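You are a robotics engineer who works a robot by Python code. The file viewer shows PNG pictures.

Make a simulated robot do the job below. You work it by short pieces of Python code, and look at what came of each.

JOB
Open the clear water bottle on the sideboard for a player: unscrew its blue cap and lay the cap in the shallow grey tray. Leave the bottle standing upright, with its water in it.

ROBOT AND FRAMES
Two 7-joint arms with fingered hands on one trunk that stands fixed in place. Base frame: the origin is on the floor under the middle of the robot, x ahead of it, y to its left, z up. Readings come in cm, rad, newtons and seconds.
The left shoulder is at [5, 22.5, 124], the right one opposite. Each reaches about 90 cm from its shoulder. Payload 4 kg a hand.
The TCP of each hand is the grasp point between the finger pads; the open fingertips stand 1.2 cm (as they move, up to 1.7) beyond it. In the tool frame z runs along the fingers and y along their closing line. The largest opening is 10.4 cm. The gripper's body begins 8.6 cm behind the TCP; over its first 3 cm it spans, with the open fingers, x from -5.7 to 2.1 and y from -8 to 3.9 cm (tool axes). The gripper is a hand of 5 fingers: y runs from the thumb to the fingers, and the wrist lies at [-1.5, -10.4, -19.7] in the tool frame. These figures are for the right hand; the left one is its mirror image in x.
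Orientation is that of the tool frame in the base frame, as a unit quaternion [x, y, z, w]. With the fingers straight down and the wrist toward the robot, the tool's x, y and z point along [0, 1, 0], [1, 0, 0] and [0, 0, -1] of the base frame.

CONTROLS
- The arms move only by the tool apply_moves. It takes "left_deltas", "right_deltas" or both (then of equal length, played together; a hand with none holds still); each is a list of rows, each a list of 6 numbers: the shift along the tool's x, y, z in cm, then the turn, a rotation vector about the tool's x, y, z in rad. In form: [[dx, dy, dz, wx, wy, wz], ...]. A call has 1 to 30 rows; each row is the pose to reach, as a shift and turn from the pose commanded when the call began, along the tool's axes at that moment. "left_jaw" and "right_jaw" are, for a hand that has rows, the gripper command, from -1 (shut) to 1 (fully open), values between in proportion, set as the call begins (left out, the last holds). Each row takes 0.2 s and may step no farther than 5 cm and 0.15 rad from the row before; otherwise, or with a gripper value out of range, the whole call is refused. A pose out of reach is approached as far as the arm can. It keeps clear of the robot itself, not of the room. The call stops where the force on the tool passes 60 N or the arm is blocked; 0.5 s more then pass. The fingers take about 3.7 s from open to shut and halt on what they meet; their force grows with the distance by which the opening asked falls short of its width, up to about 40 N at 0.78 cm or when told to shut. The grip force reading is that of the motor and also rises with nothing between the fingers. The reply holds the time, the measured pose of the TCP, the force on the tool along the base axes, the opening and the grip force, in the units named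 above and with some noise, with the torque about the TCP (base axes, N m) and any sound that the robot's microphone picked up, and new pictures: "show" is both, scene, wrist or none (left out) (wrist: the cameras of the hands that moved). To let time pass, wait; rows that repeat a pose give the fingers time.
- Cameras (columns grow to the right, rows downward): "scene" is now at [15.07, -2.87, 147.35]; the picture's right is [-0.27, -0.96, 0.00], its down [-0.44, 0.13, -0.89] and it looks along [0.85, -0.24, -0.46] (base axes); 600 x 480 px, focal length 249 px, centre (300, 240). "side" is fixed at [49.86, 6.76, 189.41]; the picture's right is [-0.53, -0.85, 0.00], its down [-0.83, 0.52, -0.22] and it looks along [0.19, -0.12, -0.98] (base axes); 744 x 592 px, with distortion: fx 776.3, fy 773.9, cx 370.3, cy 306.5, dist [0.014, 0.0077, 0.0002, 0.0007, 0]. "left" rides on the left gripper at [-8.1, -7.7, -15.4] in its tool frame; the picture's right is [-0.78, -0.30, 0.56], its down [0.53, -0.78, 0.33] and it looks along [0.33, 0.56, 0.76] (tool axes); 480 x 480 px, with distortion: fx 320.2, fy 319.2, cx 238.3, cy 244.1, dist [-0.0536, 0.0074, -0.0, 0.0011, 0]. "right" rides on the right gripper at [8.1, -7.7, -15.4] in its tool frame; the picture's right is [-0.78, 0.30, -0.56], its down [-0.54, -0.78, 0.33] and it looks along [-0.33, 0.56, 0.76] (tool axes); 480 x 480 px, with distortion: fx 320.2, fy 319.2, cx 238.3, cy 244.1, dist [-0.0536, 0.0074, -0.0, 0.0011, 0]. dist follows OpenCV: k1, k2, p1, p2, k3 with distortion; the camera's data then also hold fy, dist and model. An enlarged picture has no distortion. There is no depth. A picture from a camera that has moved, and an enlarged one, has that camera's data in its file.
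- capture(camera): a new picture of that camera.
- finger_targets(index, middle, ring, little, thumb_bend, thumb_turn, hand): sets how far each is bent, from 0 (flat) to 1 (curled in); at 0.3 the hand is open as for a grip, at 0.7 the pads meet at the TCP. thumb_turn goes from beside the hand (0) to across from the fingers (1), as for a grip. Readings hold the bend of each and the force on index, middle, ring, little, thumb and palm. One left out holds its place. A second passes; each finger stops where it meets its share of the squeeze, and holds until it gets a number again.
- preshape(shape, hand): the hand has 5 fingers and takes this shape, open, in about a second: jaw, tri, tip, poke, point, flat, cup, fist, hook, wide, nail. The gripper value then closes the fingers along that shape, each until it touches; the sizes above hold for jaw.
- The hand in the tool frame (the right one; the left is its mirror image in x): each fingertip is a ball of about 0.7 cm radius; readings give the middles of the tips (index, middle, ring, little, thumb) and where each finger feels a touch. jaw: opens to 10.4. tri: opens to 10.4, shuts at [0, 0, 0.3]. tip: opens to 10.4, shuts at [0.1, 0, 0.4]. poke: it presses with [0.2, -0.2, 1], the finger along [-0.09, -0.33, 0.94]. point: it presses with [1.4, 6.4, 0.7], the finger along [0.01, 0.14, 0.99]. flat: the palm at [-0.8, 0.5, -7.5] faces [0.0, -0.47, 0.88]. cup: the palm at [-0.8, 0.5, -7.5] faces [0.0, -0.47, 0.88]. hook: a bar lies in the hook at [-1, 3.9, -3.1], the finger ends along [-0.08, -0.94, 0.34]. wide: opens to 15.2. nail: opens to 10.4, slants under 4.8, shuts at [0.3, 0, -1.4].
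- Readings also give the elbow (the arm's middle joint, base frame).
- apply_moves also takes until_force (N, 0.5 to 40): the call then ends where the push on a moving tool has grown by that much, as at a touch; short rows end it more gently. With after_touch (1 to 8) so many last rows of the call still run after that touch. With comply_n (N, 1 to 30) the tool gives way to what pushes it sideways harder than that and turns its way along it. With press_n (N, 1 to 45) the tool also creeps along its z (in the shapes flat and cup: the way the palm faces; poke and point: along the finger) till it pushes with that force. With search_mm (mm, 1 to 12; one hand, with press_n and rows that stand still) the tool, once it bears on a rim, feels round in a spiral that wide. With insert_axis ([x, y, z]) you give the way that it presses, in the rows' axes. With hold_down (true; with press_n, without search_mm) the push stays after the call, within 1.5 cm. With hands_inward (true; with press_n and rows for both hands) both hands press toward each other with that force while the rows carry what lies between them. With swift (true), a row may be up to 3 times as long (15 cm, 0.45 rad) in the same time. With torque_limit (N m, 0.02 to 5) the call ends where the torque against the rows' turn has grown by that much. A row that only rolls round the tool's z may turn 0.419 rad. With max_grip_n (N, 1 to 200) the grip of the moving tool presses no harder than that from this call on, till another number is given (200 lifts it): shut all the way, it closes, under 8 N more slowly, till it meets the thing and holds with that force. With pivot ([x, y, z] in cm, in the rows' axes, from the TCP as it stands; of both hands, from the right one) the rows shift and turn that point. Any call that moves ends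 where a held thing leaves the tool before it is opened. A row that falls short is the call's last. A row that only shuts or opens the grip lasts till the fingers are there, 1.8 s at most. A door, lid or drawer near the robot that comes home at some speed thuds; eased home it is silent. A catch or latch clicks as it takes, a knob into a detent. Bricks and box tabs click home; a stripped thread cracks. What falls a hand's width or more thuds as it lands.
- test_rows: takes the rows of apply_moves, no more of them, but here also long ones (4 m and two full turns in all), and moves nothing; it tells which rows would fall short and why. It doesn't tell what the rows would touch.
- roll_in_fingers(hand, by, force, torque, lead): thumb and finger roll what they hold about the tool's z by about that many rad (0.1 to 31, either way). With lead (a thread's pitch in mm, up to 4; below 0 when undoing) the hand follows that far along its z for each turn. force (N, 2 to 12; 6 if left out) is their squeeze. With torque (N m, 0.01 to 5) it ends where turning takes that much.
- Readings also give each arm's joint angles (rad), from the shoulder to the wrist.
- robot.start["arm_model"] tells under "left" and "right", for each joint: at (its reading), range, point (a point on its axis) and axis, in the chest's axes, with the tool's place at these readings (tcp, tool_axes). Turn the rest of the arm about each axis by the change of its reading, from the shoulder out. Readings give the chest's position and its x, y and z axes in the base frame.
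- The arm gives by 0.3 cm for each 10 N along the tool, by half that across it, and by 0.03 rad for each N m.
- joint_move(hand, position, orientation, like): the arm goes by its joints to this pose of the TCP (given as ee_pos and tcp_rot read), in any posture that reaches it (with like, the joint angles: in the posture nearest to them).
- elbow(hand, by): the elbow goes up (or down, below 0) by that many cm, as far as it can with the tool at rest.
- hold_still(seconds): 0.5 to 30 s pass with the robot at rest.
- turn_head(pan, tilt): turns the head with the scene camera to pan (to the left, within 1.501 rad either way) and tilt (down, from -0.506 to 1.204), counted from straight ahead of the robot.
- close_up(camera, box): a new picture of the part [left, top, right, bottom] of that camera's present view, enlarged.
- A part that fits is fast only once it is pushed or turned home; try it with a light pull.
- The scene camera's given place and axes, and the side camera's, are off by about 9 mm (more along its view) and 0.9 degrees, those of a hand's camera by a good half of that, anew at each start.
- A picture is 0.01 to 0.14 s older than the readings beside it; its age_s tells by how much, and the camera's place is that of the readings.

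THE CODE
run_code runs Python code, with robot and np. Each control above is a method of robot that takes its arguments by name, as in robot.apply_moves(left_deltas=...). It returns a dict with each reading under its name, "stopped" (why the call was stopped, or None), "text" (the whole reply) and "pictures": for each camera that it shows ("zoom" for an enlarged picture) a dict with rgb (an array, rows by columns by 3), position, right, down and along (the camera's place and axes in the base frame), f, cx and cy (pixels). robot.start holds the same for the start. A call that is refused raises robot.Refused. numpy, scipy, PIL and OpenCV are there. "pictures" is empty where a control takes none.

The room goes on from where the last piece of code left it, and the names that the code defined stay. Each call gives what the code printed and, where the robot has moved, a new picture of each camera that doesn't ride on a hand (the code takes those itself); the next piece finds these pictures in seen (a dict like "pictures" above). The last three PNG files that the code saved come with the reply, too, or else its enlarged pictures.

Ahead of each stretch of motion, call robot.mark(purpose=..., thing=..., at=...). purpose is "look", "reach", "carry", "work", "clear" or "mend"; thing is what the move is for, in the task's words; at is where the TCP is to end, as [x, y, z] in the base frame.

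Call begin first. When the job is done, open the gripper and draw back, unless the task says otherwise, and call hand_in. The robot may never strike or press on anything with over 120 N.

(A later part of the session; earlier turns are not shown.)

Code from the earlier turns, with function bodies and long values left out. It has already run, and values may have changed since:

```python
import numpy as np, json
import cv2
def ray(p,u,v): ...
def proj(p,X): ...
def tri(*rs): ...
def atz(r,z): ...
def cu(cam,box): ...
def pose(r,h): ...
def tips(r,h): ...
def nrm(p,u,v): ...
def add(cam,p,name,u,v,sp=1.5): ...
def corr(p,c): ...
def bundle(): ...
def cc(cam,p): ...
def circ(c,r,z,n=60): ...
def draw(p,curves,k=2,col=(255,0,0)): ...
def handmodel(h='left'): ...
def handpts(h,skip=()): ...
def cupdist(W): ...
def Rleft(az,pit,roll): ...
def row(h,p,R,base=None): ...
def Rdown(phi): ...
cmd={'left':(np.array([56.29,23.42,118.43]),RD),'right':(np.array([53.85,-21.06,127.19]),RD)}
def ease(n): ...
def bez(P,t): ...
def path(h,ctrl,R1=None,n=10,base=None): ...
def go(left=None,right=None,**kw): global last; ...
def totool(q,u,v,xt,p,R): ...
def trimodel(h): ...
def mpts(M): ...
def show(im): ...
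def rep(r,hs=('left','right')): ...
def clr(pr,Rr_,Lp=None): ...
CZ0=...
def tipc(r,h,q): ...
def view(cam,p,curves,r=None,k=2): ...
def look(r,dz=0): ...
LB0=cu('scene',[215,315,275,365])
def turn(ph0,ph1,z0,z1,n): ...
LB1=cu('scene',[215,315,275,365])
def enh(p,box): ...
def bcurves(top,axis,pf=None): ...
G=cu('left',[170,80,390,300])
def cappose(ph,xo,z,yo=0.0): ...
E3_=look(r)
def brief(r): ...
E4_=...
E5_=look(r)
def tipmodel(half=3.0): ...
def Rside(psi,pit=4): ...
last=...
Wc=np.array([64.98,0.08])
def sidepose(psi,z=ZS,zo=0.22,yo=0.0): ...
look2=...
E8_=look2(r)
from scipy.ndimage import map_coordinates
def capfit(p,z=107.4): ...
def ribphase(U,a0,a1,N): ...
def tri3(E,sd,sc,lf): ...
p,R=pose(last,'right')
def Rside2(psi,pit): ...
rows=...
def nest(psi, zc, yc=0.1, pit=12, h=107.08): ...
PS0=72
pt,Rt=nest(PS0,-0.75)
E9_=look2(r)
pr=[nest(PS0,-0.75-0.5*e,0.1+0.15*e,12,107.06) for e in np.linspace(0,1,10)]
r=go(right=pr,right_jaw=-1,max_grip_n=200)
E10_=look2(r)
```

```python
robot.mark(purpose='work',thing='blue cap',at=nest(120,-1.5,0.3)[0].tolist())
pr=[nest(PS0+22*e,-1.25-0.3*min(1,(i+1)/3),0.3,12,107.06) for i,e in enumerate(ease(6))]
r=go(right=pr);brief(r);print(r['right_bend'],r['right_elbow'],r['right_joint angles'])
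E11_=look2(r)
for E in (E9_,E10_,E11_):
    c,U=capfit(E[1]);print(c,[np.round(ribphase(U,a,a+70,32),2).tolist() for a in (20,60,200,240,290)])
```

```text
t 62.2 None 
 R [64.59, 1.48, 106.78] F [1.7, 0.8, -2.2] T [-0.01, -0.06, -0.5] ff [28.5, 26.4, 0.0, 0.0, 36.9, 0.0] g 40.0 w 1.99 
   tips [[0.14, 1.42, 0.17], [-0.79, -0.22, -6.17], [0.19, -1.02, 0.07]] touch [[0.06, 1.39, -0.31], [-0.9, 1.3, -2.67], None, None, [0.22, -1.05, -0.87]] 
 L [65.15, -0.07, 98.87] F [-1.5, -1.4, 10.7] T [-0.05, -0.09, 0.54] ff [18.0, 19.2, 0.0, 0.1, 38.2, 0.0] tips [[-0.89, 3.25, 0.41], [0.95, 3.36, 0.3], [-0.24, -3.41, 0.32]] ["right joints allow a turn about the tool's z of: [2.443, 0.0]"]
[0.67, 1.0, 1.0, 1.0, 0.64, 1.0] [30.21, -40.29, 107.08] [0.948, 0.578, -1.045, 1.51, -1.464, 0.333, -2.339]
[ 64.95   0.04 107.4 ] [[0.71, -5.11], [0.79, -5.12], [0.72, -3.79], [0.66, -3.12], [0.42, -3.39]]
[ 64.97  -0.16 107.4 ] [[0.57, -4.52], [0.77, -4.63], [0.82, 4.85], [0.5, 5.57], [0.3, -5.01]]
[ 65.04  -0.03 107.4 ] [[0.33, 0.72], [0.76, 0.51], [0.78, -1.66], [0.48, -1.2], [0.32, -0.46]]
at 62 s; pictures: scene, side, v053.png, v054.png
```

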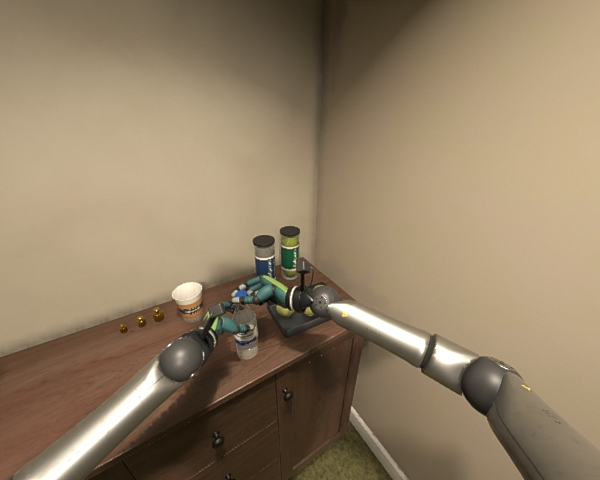

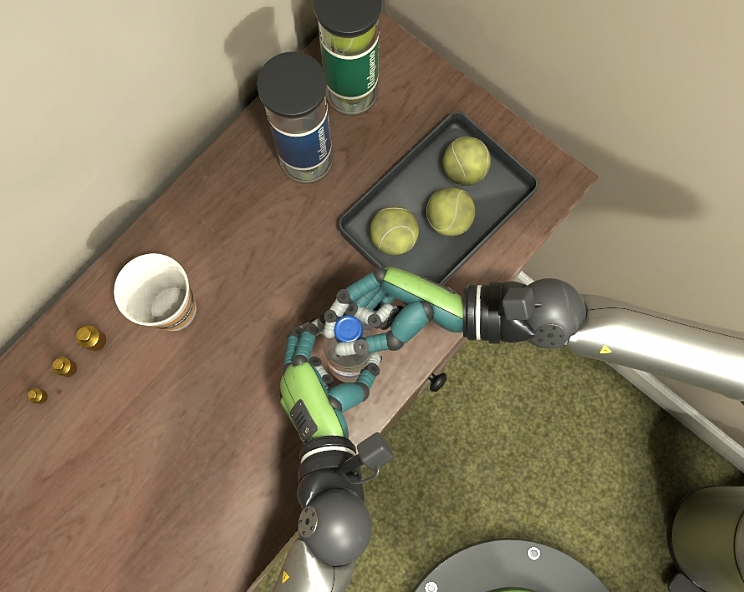

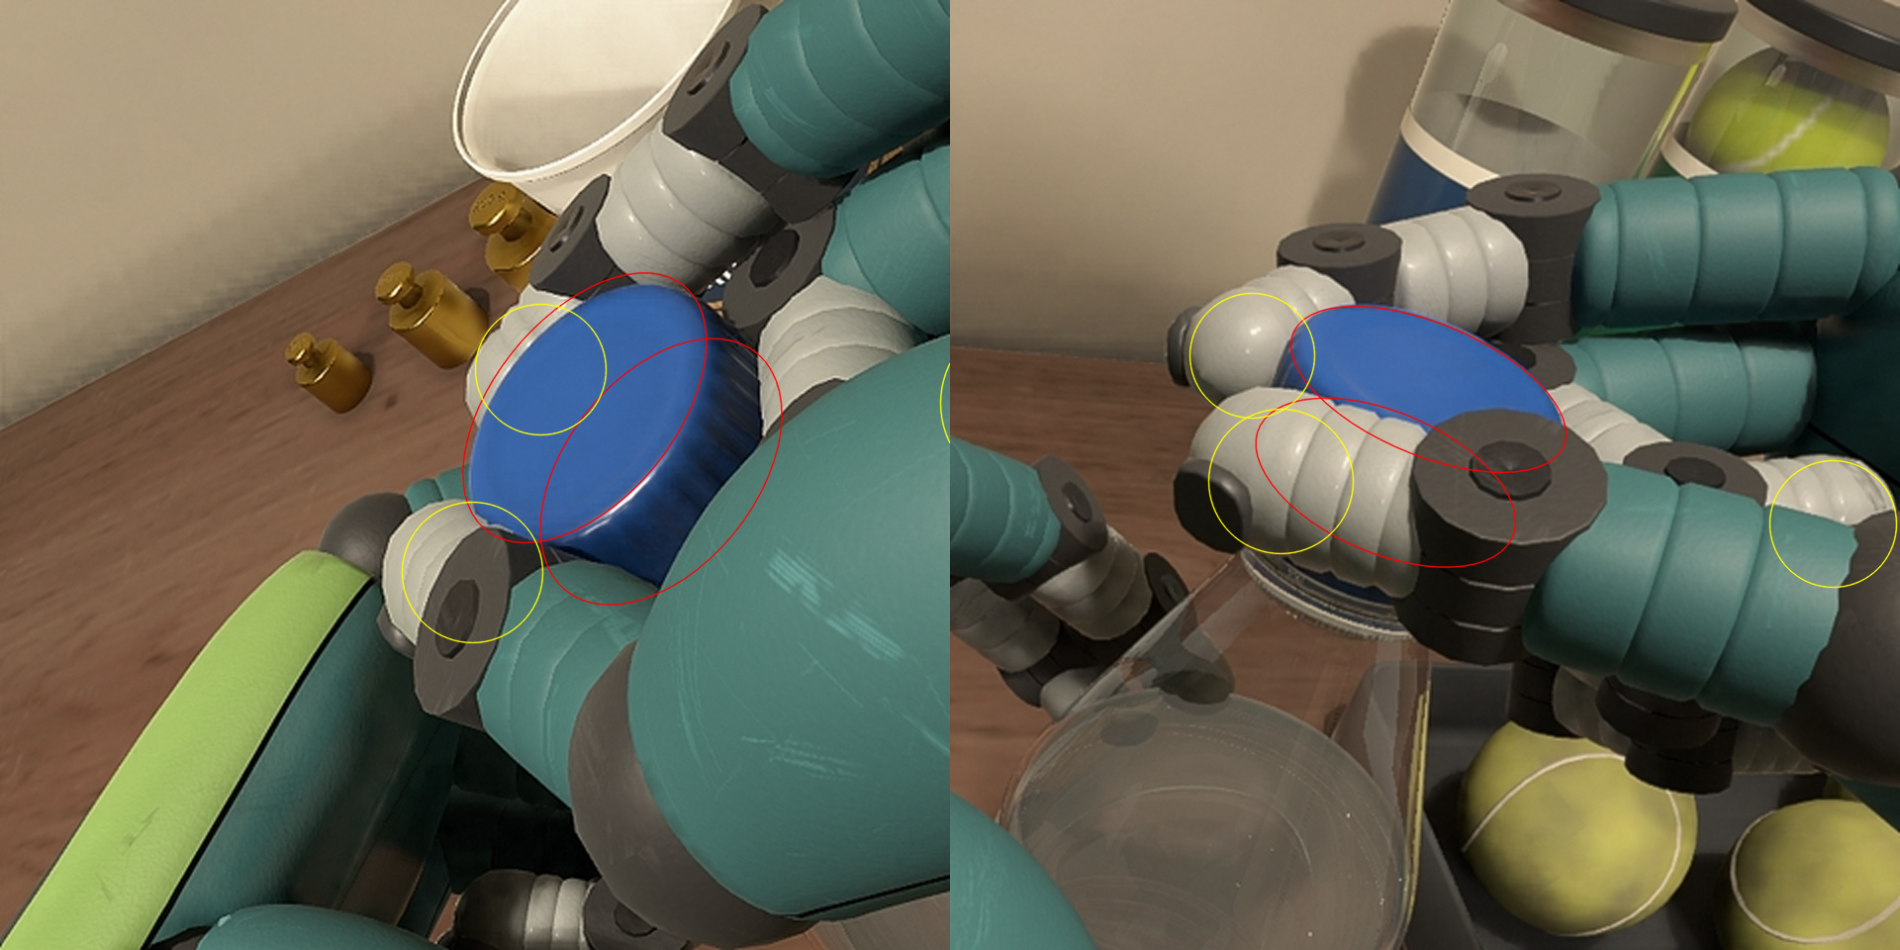

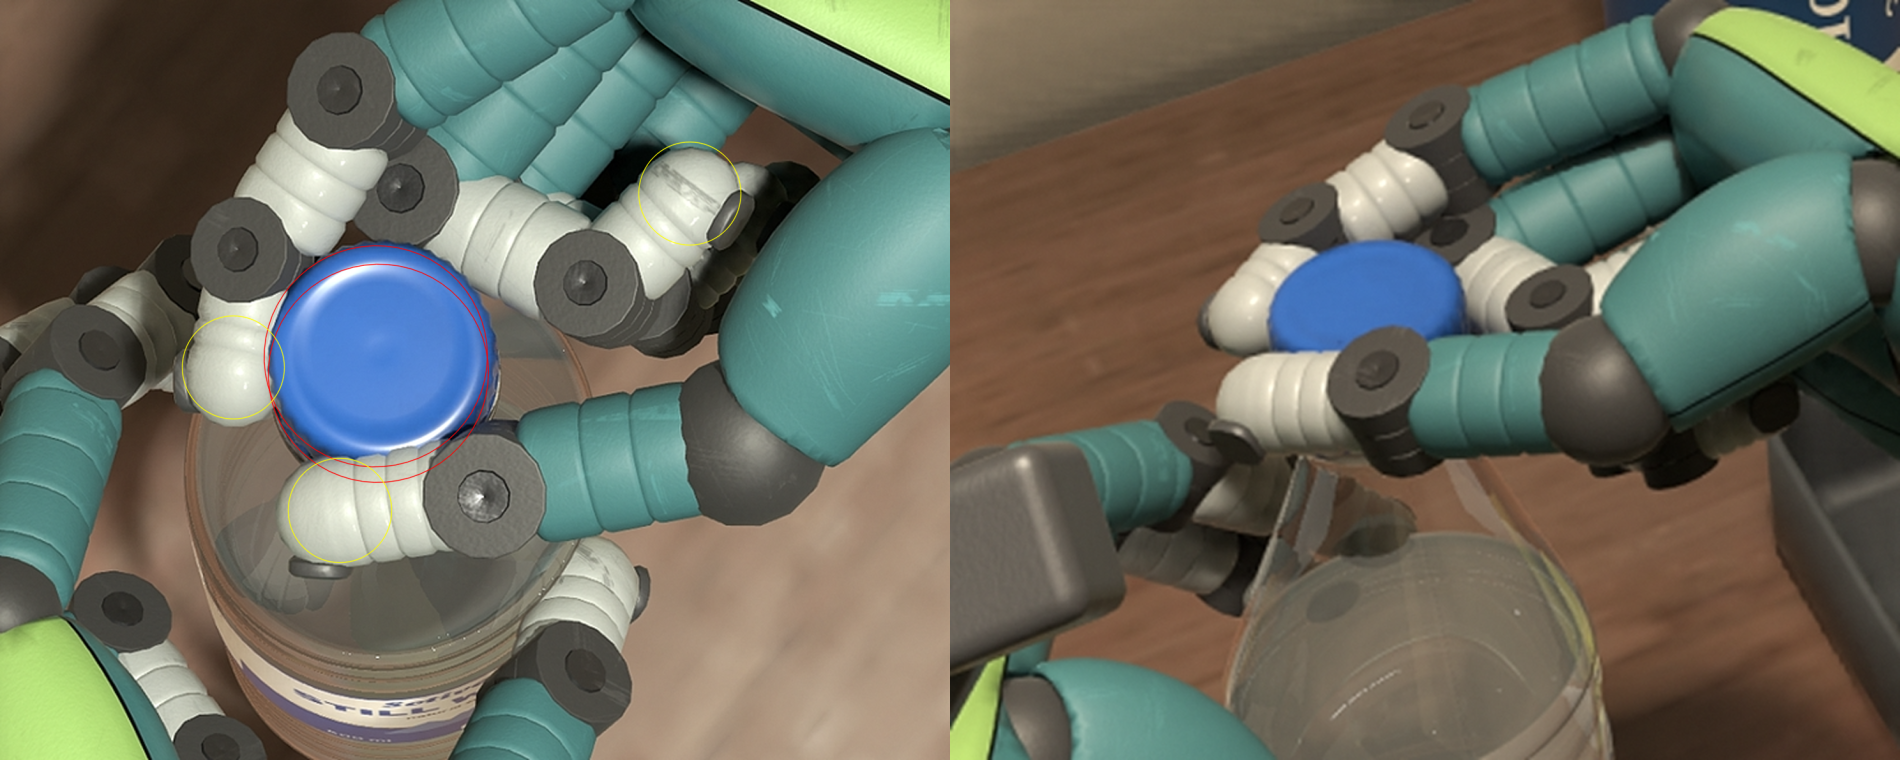

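```python
pr=[nest(94+20*e,-1.55,0.3,12,107.1) for i,e in enumerate(ease(5))]
t=robot.test_rows(right_deltas=[row('right',p,R) for p,R in pr])['text'];print(t.split('\n')[0])
if t.startswith('every'):
    r=go(right=pr);brief(r);print(r['right_bend'],r['right_elbow'],r['right_joint angles'])
    E12_=look2(r)
    c,U=capfit(E12_[1]);print(c,[np.round(ribphase(U,a,a+70,32),2).tolist() for a in (20,60,200,240,290)])
```

```text
every row is in reach
t 63.7 None 
 R [64.04, 1.28, 106.82] F [1.8, -0.7, -7.8] T [0.02, -0.09, -0.58] ff [26.1, 39.6, 0.1, 0.1, 41.7, 0.0] g 40.1 w 1.91 
   tips [[0.06, 1.27, 0.14], [-0.79, -0.34, -6.43], [0.3, -1.04, 0.12]] touch [[0.07, 1.45, -0.41], [-0.84, 0.82, -3.02], None, None, [0.2, -1.19, -1.11]] 
 L [65.14, -0.02, 98.84] F [-3.0, -0.2, 10.8] T [-0.06, 0.01, 0.66] ff [18.2, 18.6, 0.0, 0.0, 40.0, 0.1] tips [[-0.96, 3.16, 0.43], [0.8, 3.22, 0.31], [-0.24, -3.41, 0.32]] ["right joints allow a turn about the tool's z of: [1.745, 0.0]"]
[0.69, 1.0, 1.0, 1.0, 0.64, 1.0] [32.28, -34.75, 105.75] [0.942, 0.405, -0.813, 1.176, -1.063, 0.874, -2.932]
[ 65.    -0.03 107.4 ] [[0.12, 0.38], [0.54, 1.65], [0.82, -1.21], [0.57, -1.04], [0.3, -0.31]]
at 64 s; pictures: scene, side, v055.png, v056.png
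```

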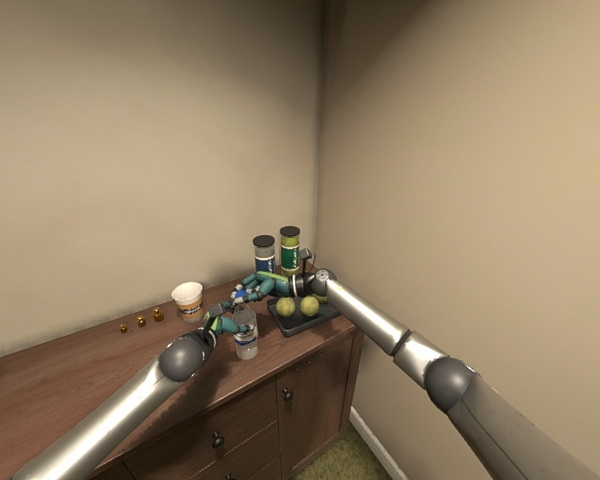

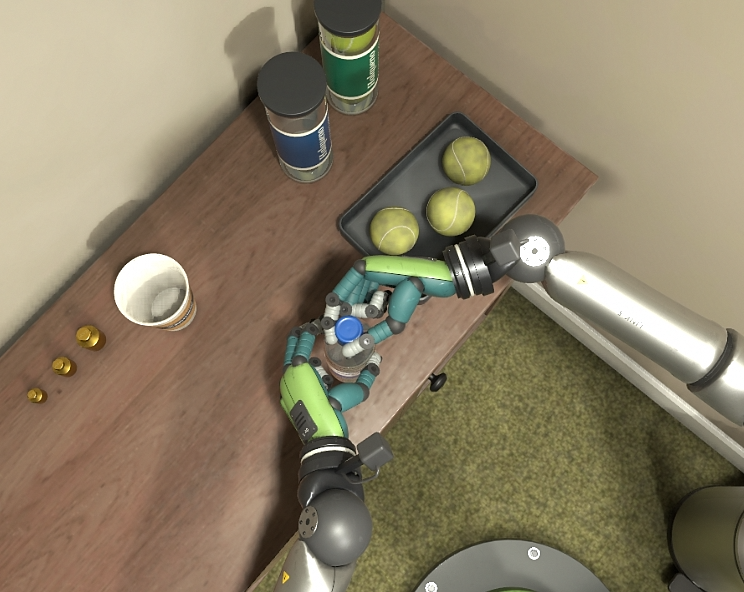

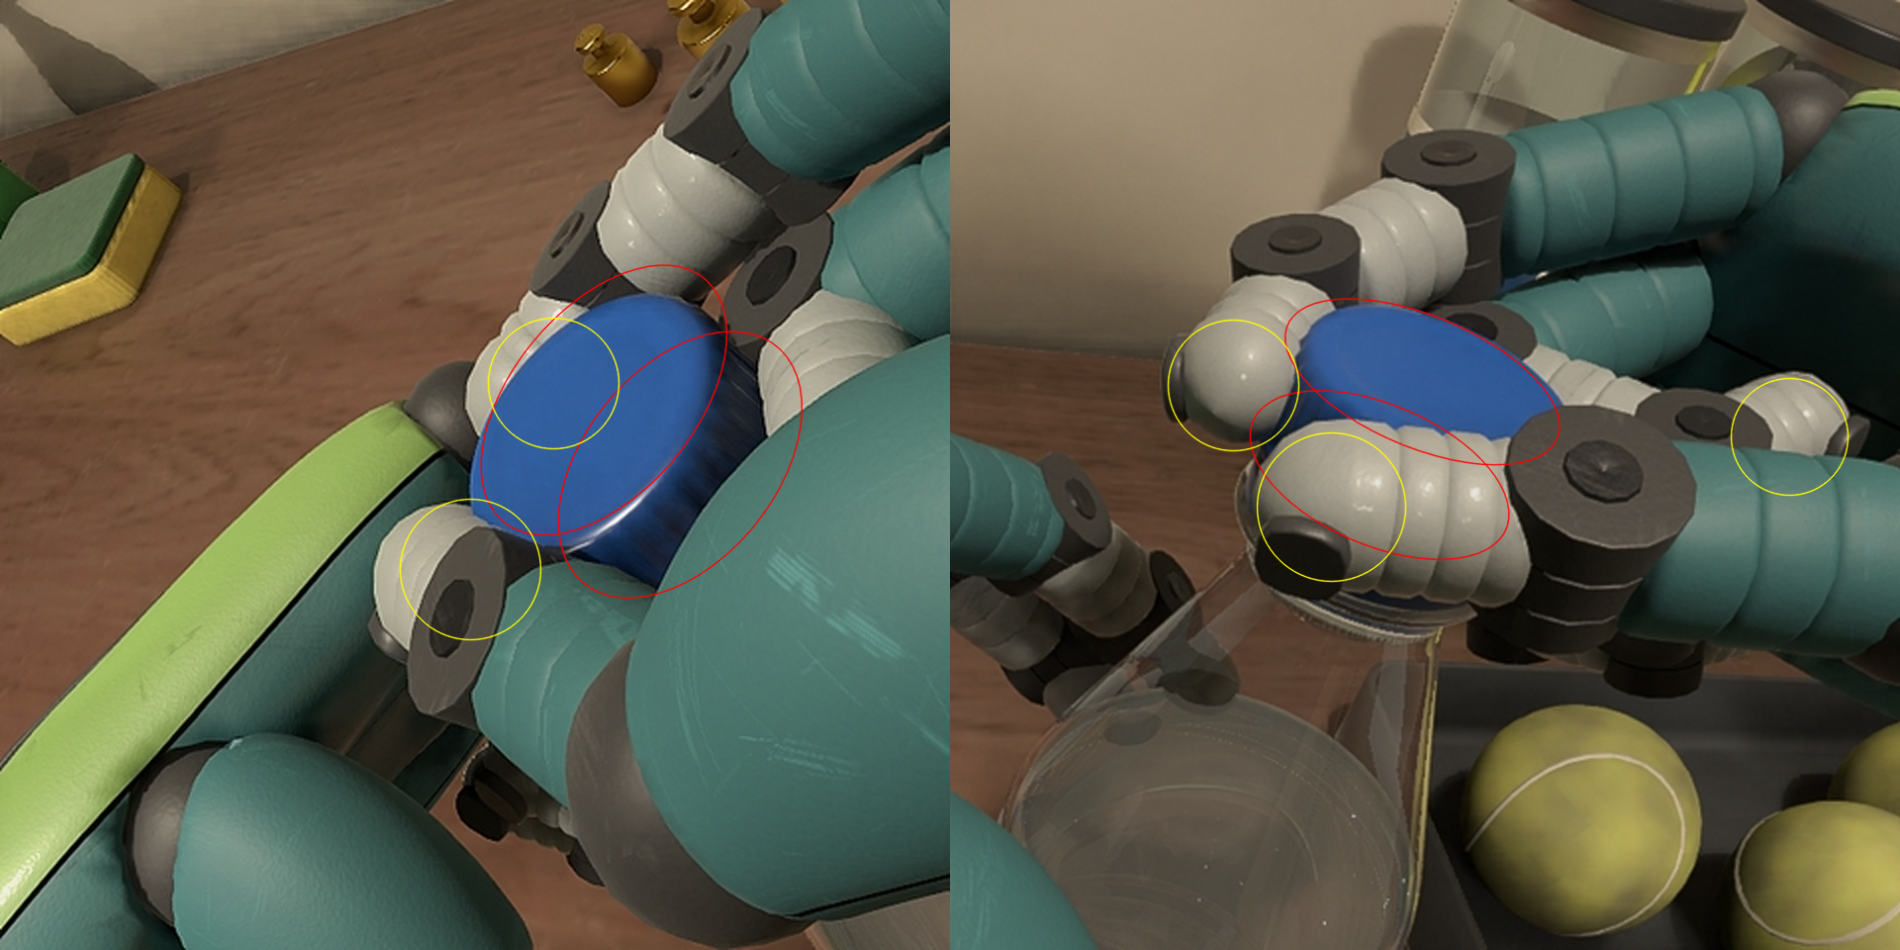

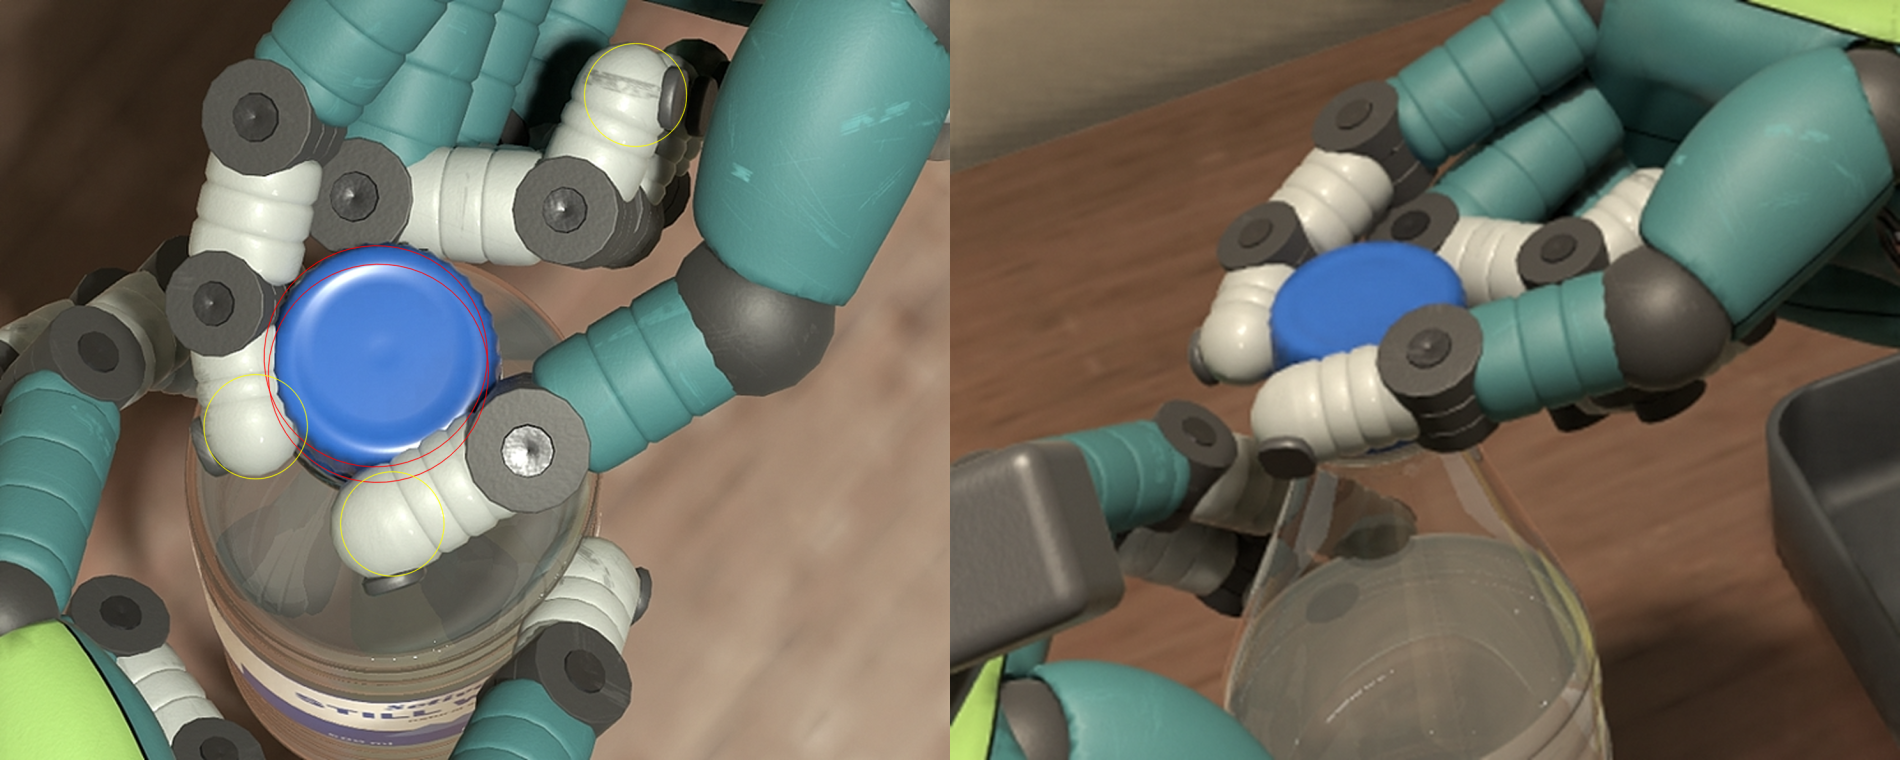

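```python
def unwrap(cam,p,c,rad,zs,th):
    q=cc(cam,p);im=p['rgb'].astype(float)
    P=np.stack([np.broadcast_to(c[0]+rad*np.cos(th),(len(zs),len(th))),np.broadcast_to(c[1]+rad*np.sin(th),(len(zs),len(th))),np.broadcast_to(zs[:,None],(len(zs),len(th)))],-1)
    uv=proj(q,P.reshape(-1,3))
    return np.stack([map_coordinates(im[...,j],[uv[:,1],uv[:,0]],order=3,mode='nearest').reshape(len(zs),len(th)) for j in range(3)],-1)
th=np.radians(np.arange(130,240,0.1));zs=np.linspace(107.3,105.7,160)
rows_=[]
for p,c in ((CZ0['left'],(65.05,0.1)),(G,(65.1,-0.68)),(E3_[2],(65.0,-0.62)),(E4_[2],(65.15,-0.2)),(E5_[2],(65.15,-0.2))):
    U=unwrap('left',p,c,1.52,zs,th)[...,2];U=np.log(np.clip(U,5,255))
    U=U-cv2.GaussianBlur(U,(0,0),sigmaX=70,sigmaY=25);rows_.append(np.clip(128+U*500,0,255).astype(np.uint8))
show(np.vstack(rows_))
LB2=cu('scene',[215,315,275,365]);show(np.hstack([LB0['rgb'],LB1['rgb'],LB2['rgb']]))
H1=cu('left',[240,170,330,260]);H2=cu('scene',[228,285,262,315])
show(np.hstack([cv2.resize(H1['rgb'],(800,800)),cv2.resize(H2['rgb'],(1000,800))]))
rr_=robot.capture(camera='side');print(rr_['text'][:1500])
```

```text
taken
at 64 s; pictures: v057.png, v058.png, v059.png
```

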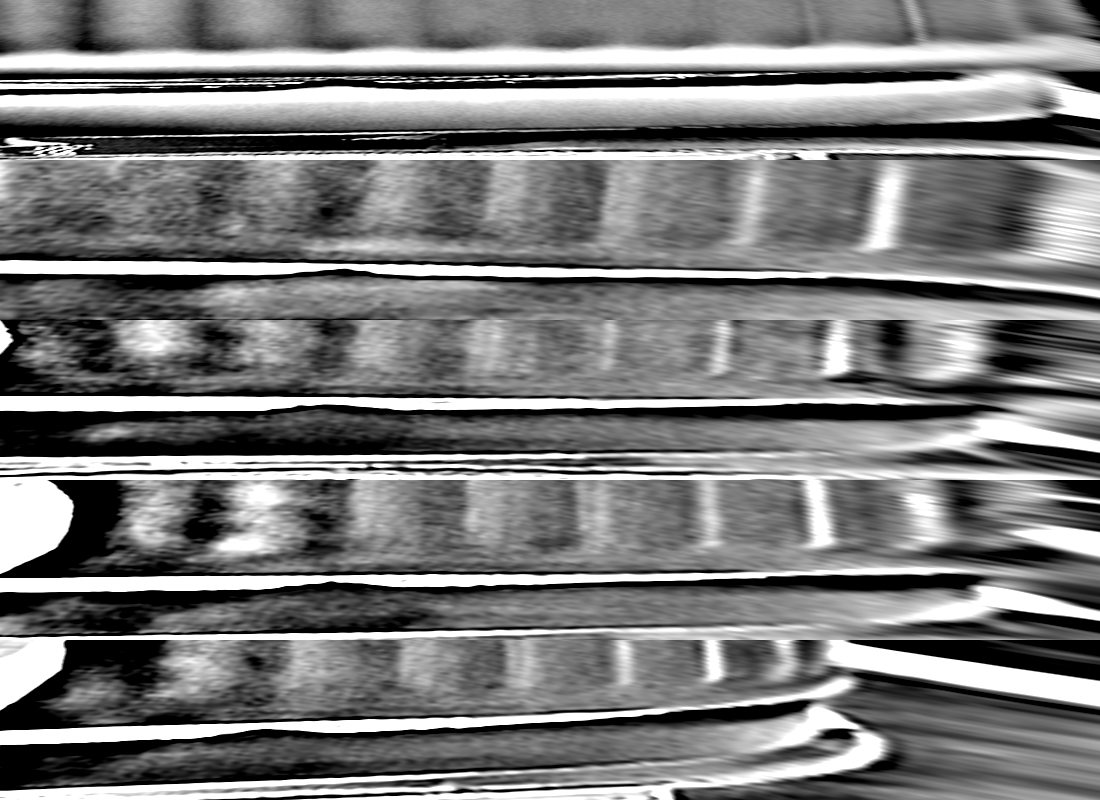

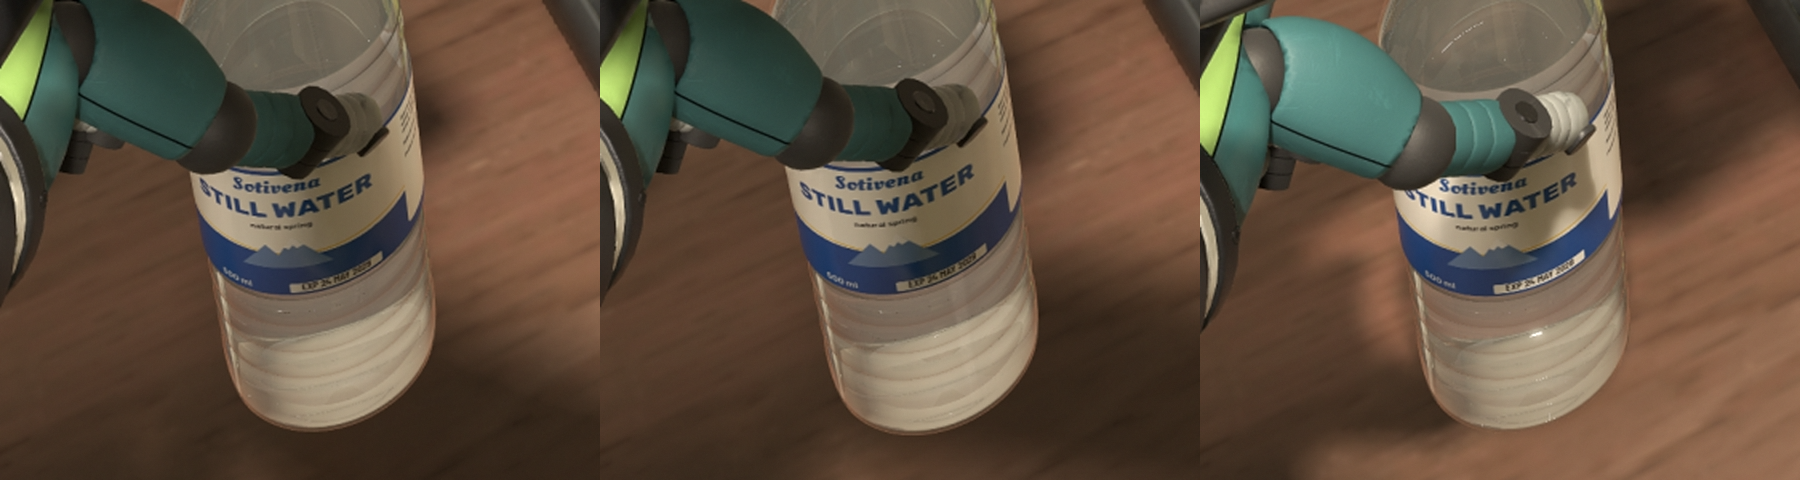

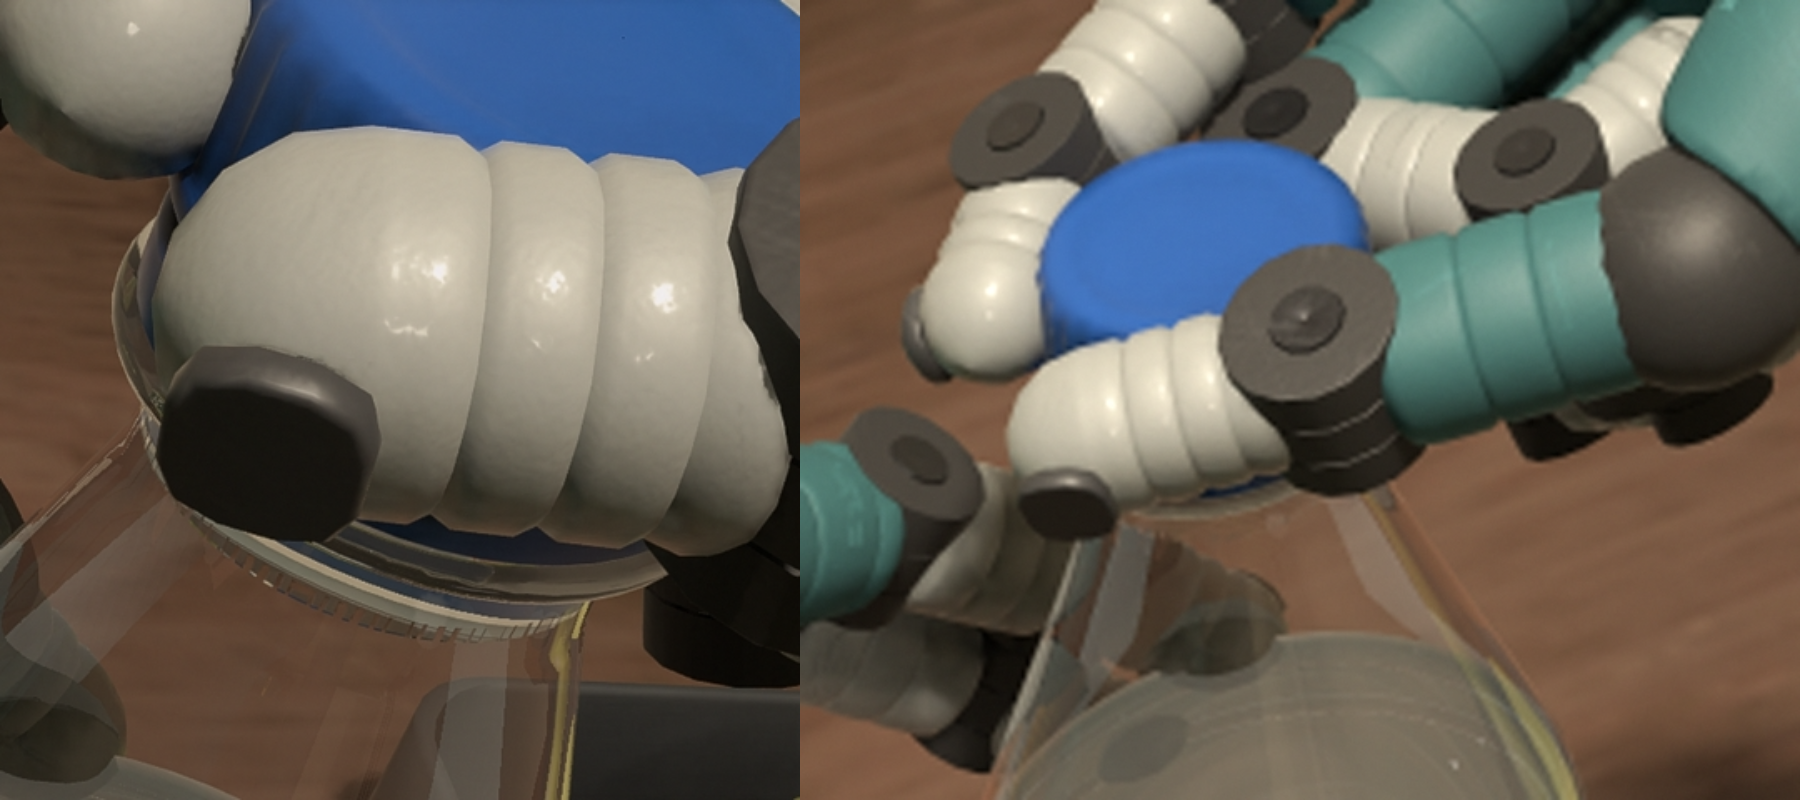

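```python
r=robot.finger_targets(thumb_bend=0.86,hand='right');last=r;brief(r);print(r['right_bend'],r.get('right_mean force'))
E13_=look2(r)
```

```text
t 64.7 None 
 R [63.98, 1.31, 107.13] F [3.9, 0.9, -3.1] T [0.0, 0.04, -0.14] ff [23.6, 10.6, 0.0, 0.0, 19.9, 0.1] g 26.7 w 0.78 
   tips [[0.29, 0.46, 0.02], [-0.76, -0.28, -6.16], [-0.1, -1.75, 0.4]] touch [[0.19, 0.72, -0.66], [-0.81, 0.37, -3.22], None, None, [0.02, -1.8, -1.77]] 
 L [64.81, -0.21, 98.92] F [-6.4, -3.2, 12.4] T [-0.02, 0.03, 0.24] ff [17.0, 18.0, 0.1, 0.1, 40.1, 0.0] tips [[-0.95, 3.14, 0.3], [0.8, 3.22, 0.31], [0.0, -3.34, 0.23]] []
[0.72, 1.0, 1.0, 1.0, 0.67, 1.0] [4.09, 0.87, -4.35]
at 65 s; pictures: scene, side, v060.png, v061.png
```

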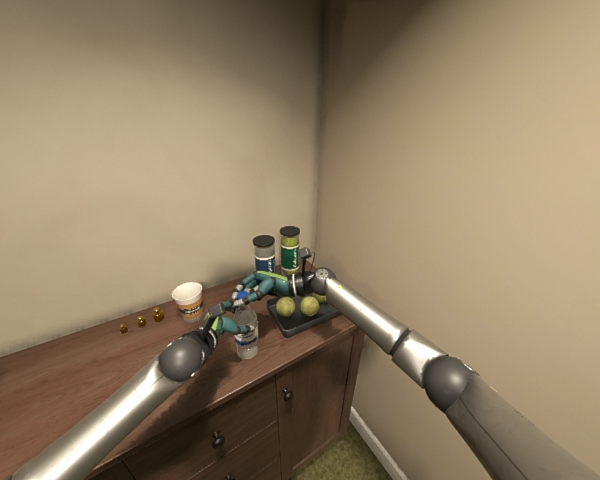

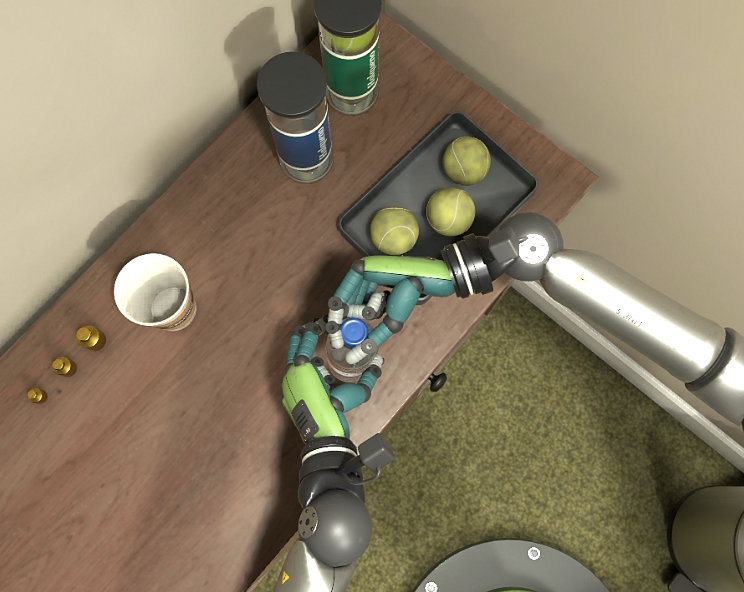

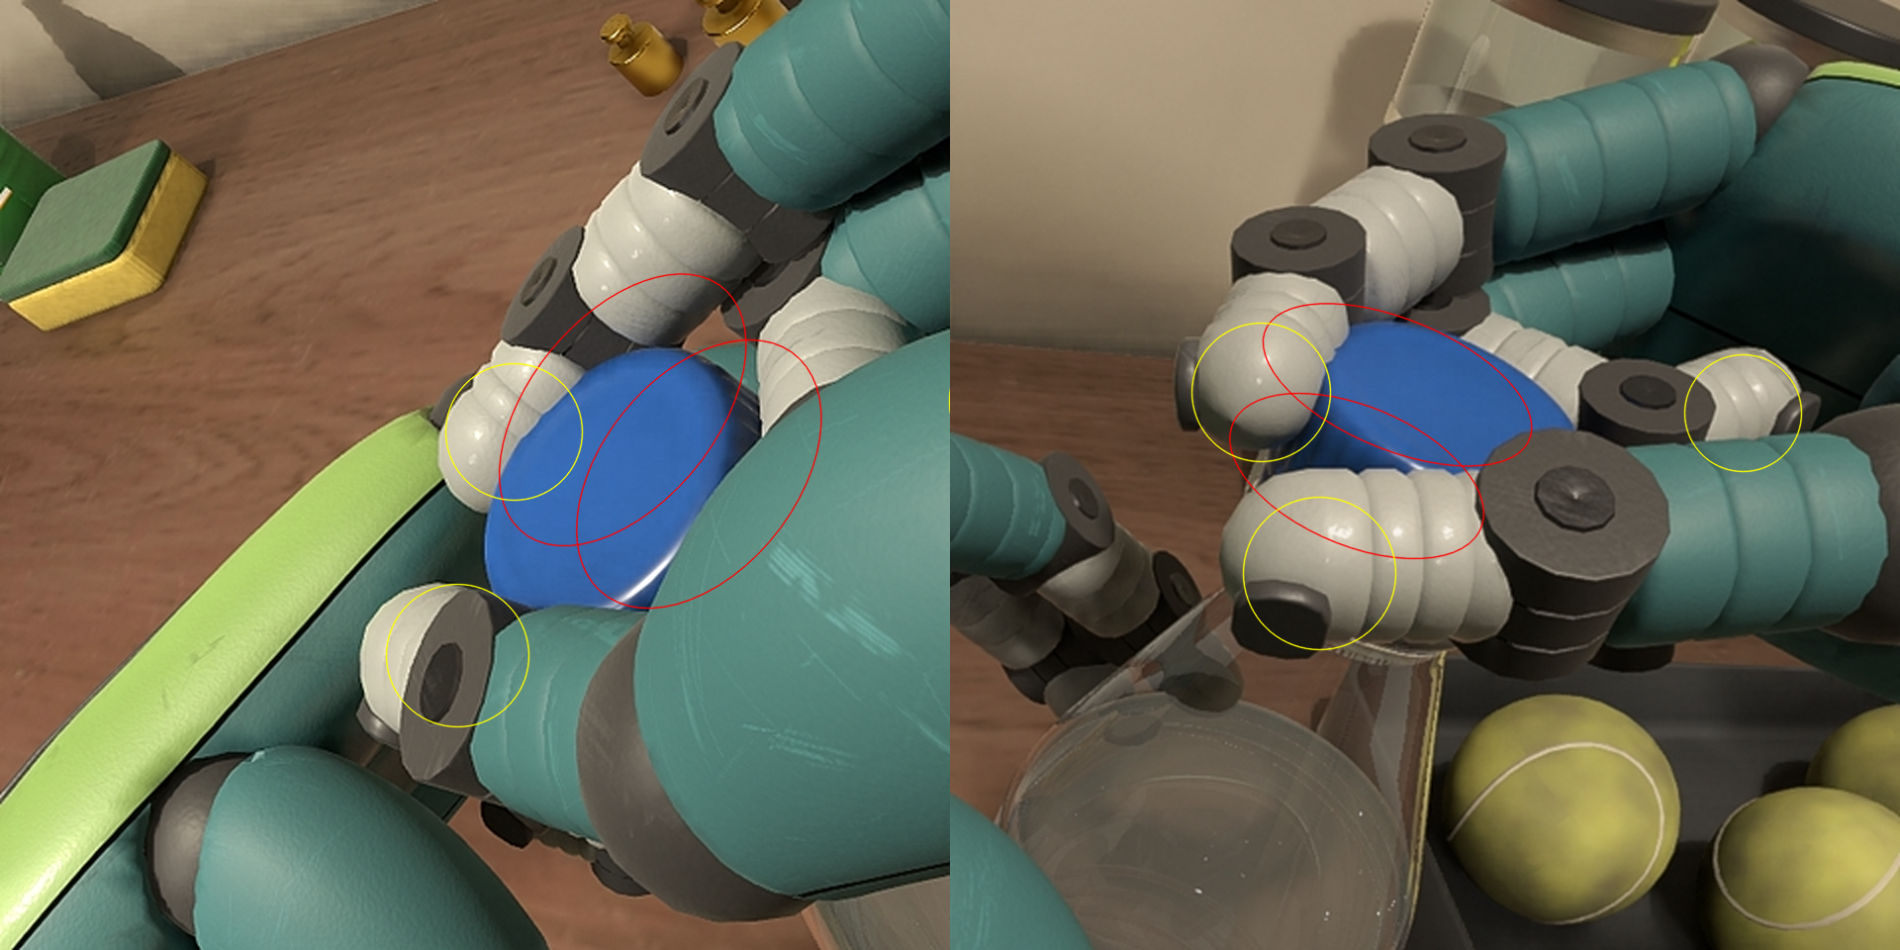

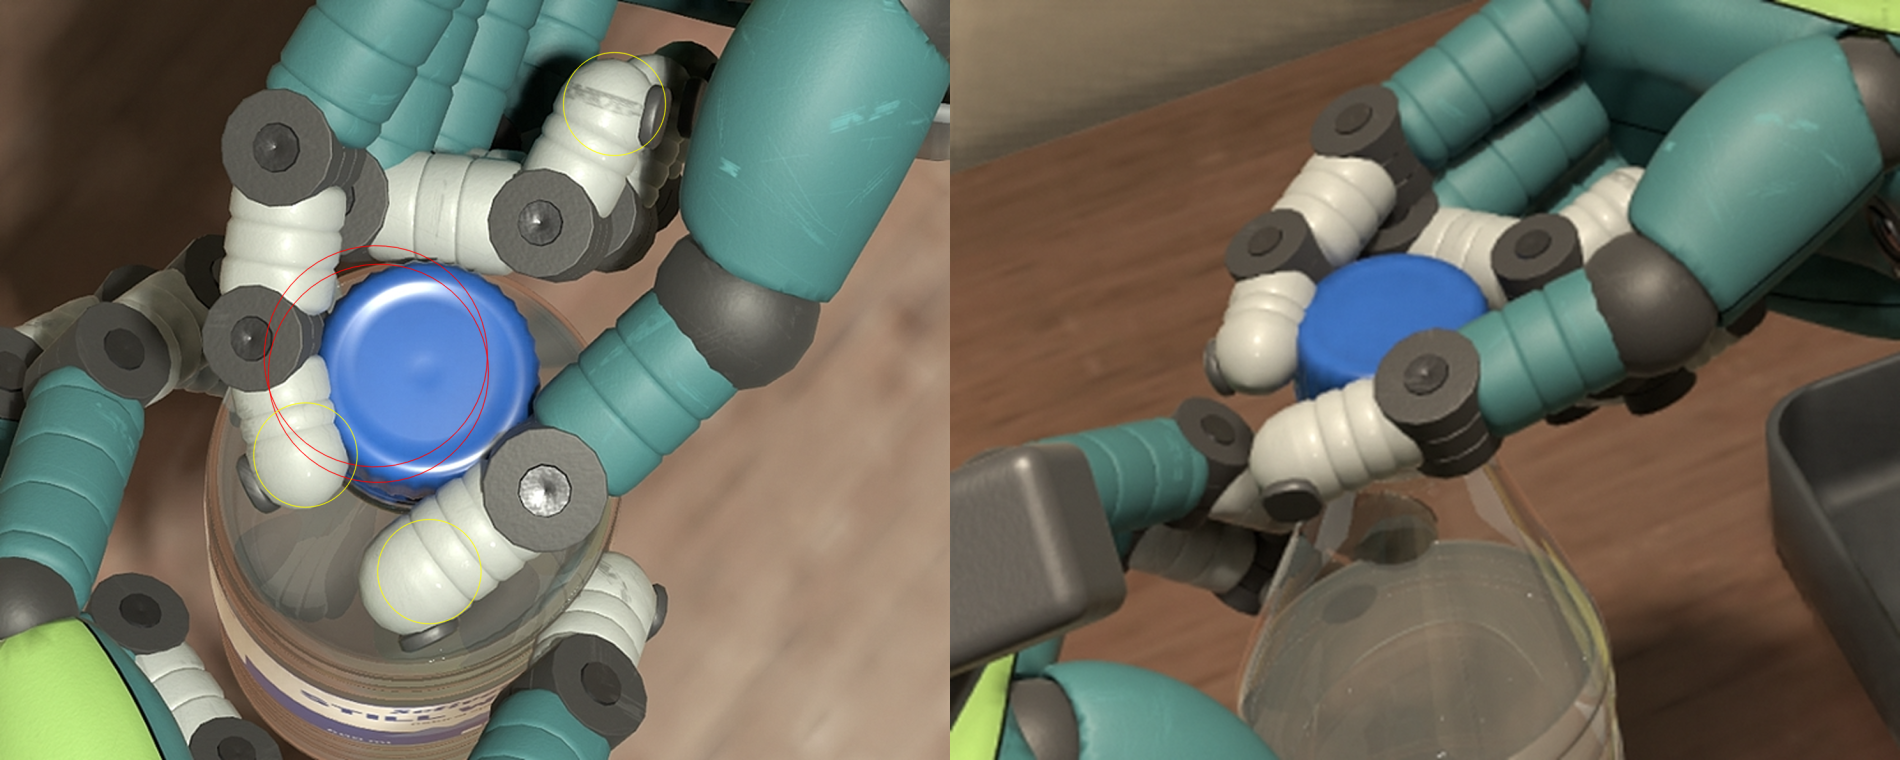

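```python
PS0=70
pt,Rt=nest(PS0,-0.75,1.15,13,107.08)
robot.mark(purpose='mend',thing='blue cap',at=pt.tolist())
r=go(right=[cmd['right']],right_jaw=0.03);brief(r)
if max(r['right_finger forces'][0],r['right_finger forces'][4])<3:
    es=ease(8)
    pr=[nest(114+(PS0-114)*e,-1.55+0.85*min(1,(i+1)/2),0.3+0.85*e,12+e,107.08) for i,e in enumerate(es)]
    t=robot.test_rows(right_deltas=[row('right',p,R) for p,R in pr])['text'];print(t.split('\n')[0])
    if t.startswith('every'):
        r=go(right=pr);brief(r);print(r['right_elbow'],r['right_joint angles'],cmd['right'][0])
E14_=look2(r)
```

```text
t 66.3 None 
 R [63.94, 1.1, 107.49] F [0.5, -7.1, 0.8] T [-0.03, -0.02, -0.1] ff [0.1, 6.0, 0.0, 0.0, 0.0, 0.0] g 0.0 w 5.43 
   tips [[0.1, 3.44, 0.38], [-0.91, -0.39, -4.44], [0.01, -3.5, 0.25]] touch [None, [-0.99, 0.63, -2.21], None, None, None] 
 L [64.99, 0.37, 99.01] F [-0.9, 7.1, 13.2] T [-0.15, 0.34, 0.03] ff [19.0, 18.5, 0.1, 0.1, 35.9, 0.0] tips [[-0.95, 3.14, 0.3], [0.85, 3.33, 0.42], [0.0, -3.34, 0.23]] ["right joints allow a turn about the tool's z of: [1.745, 0.0]"]
every row is in reach
t 69.2 None 
 R [64.06, 1.08, 107.03] F [-0.1, 0.5, -0.2] T [0.0, -0.02, -0.02] ff [0.1, 0.0, 0.0, 0.0, 0.0, 0.0] g 0.1 w 5.39 
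   tips [[0.1, 3.44, 0.38], [-0.78, -0.38, -4.91], [0.01, -3.5, 0.25]] touch None 
 L [65.08, 0.01, 98.86] F [0.8, 0.3, 11.5] T [-0.06, 0.14, -0.02] ff [19.7, 17.7, 0.0, 0.0, 35.4, 0.1] tips [[-0.95, 3.14, 0.3], [0.85, 3.33, 0.42], [-0.09, -3.41, 0.25]] ["right joints allow a turn about the tool's z of: [4.363, -2.618]"]
[25.12, -35.38, 98.5] [0.625, 0.407, -0.705, 1.785, -2.812, 0.628, -1.318] [ 64.13   1.11 107.14]
at 69 s; pictures: scene, side, v062.png, v063.png
```

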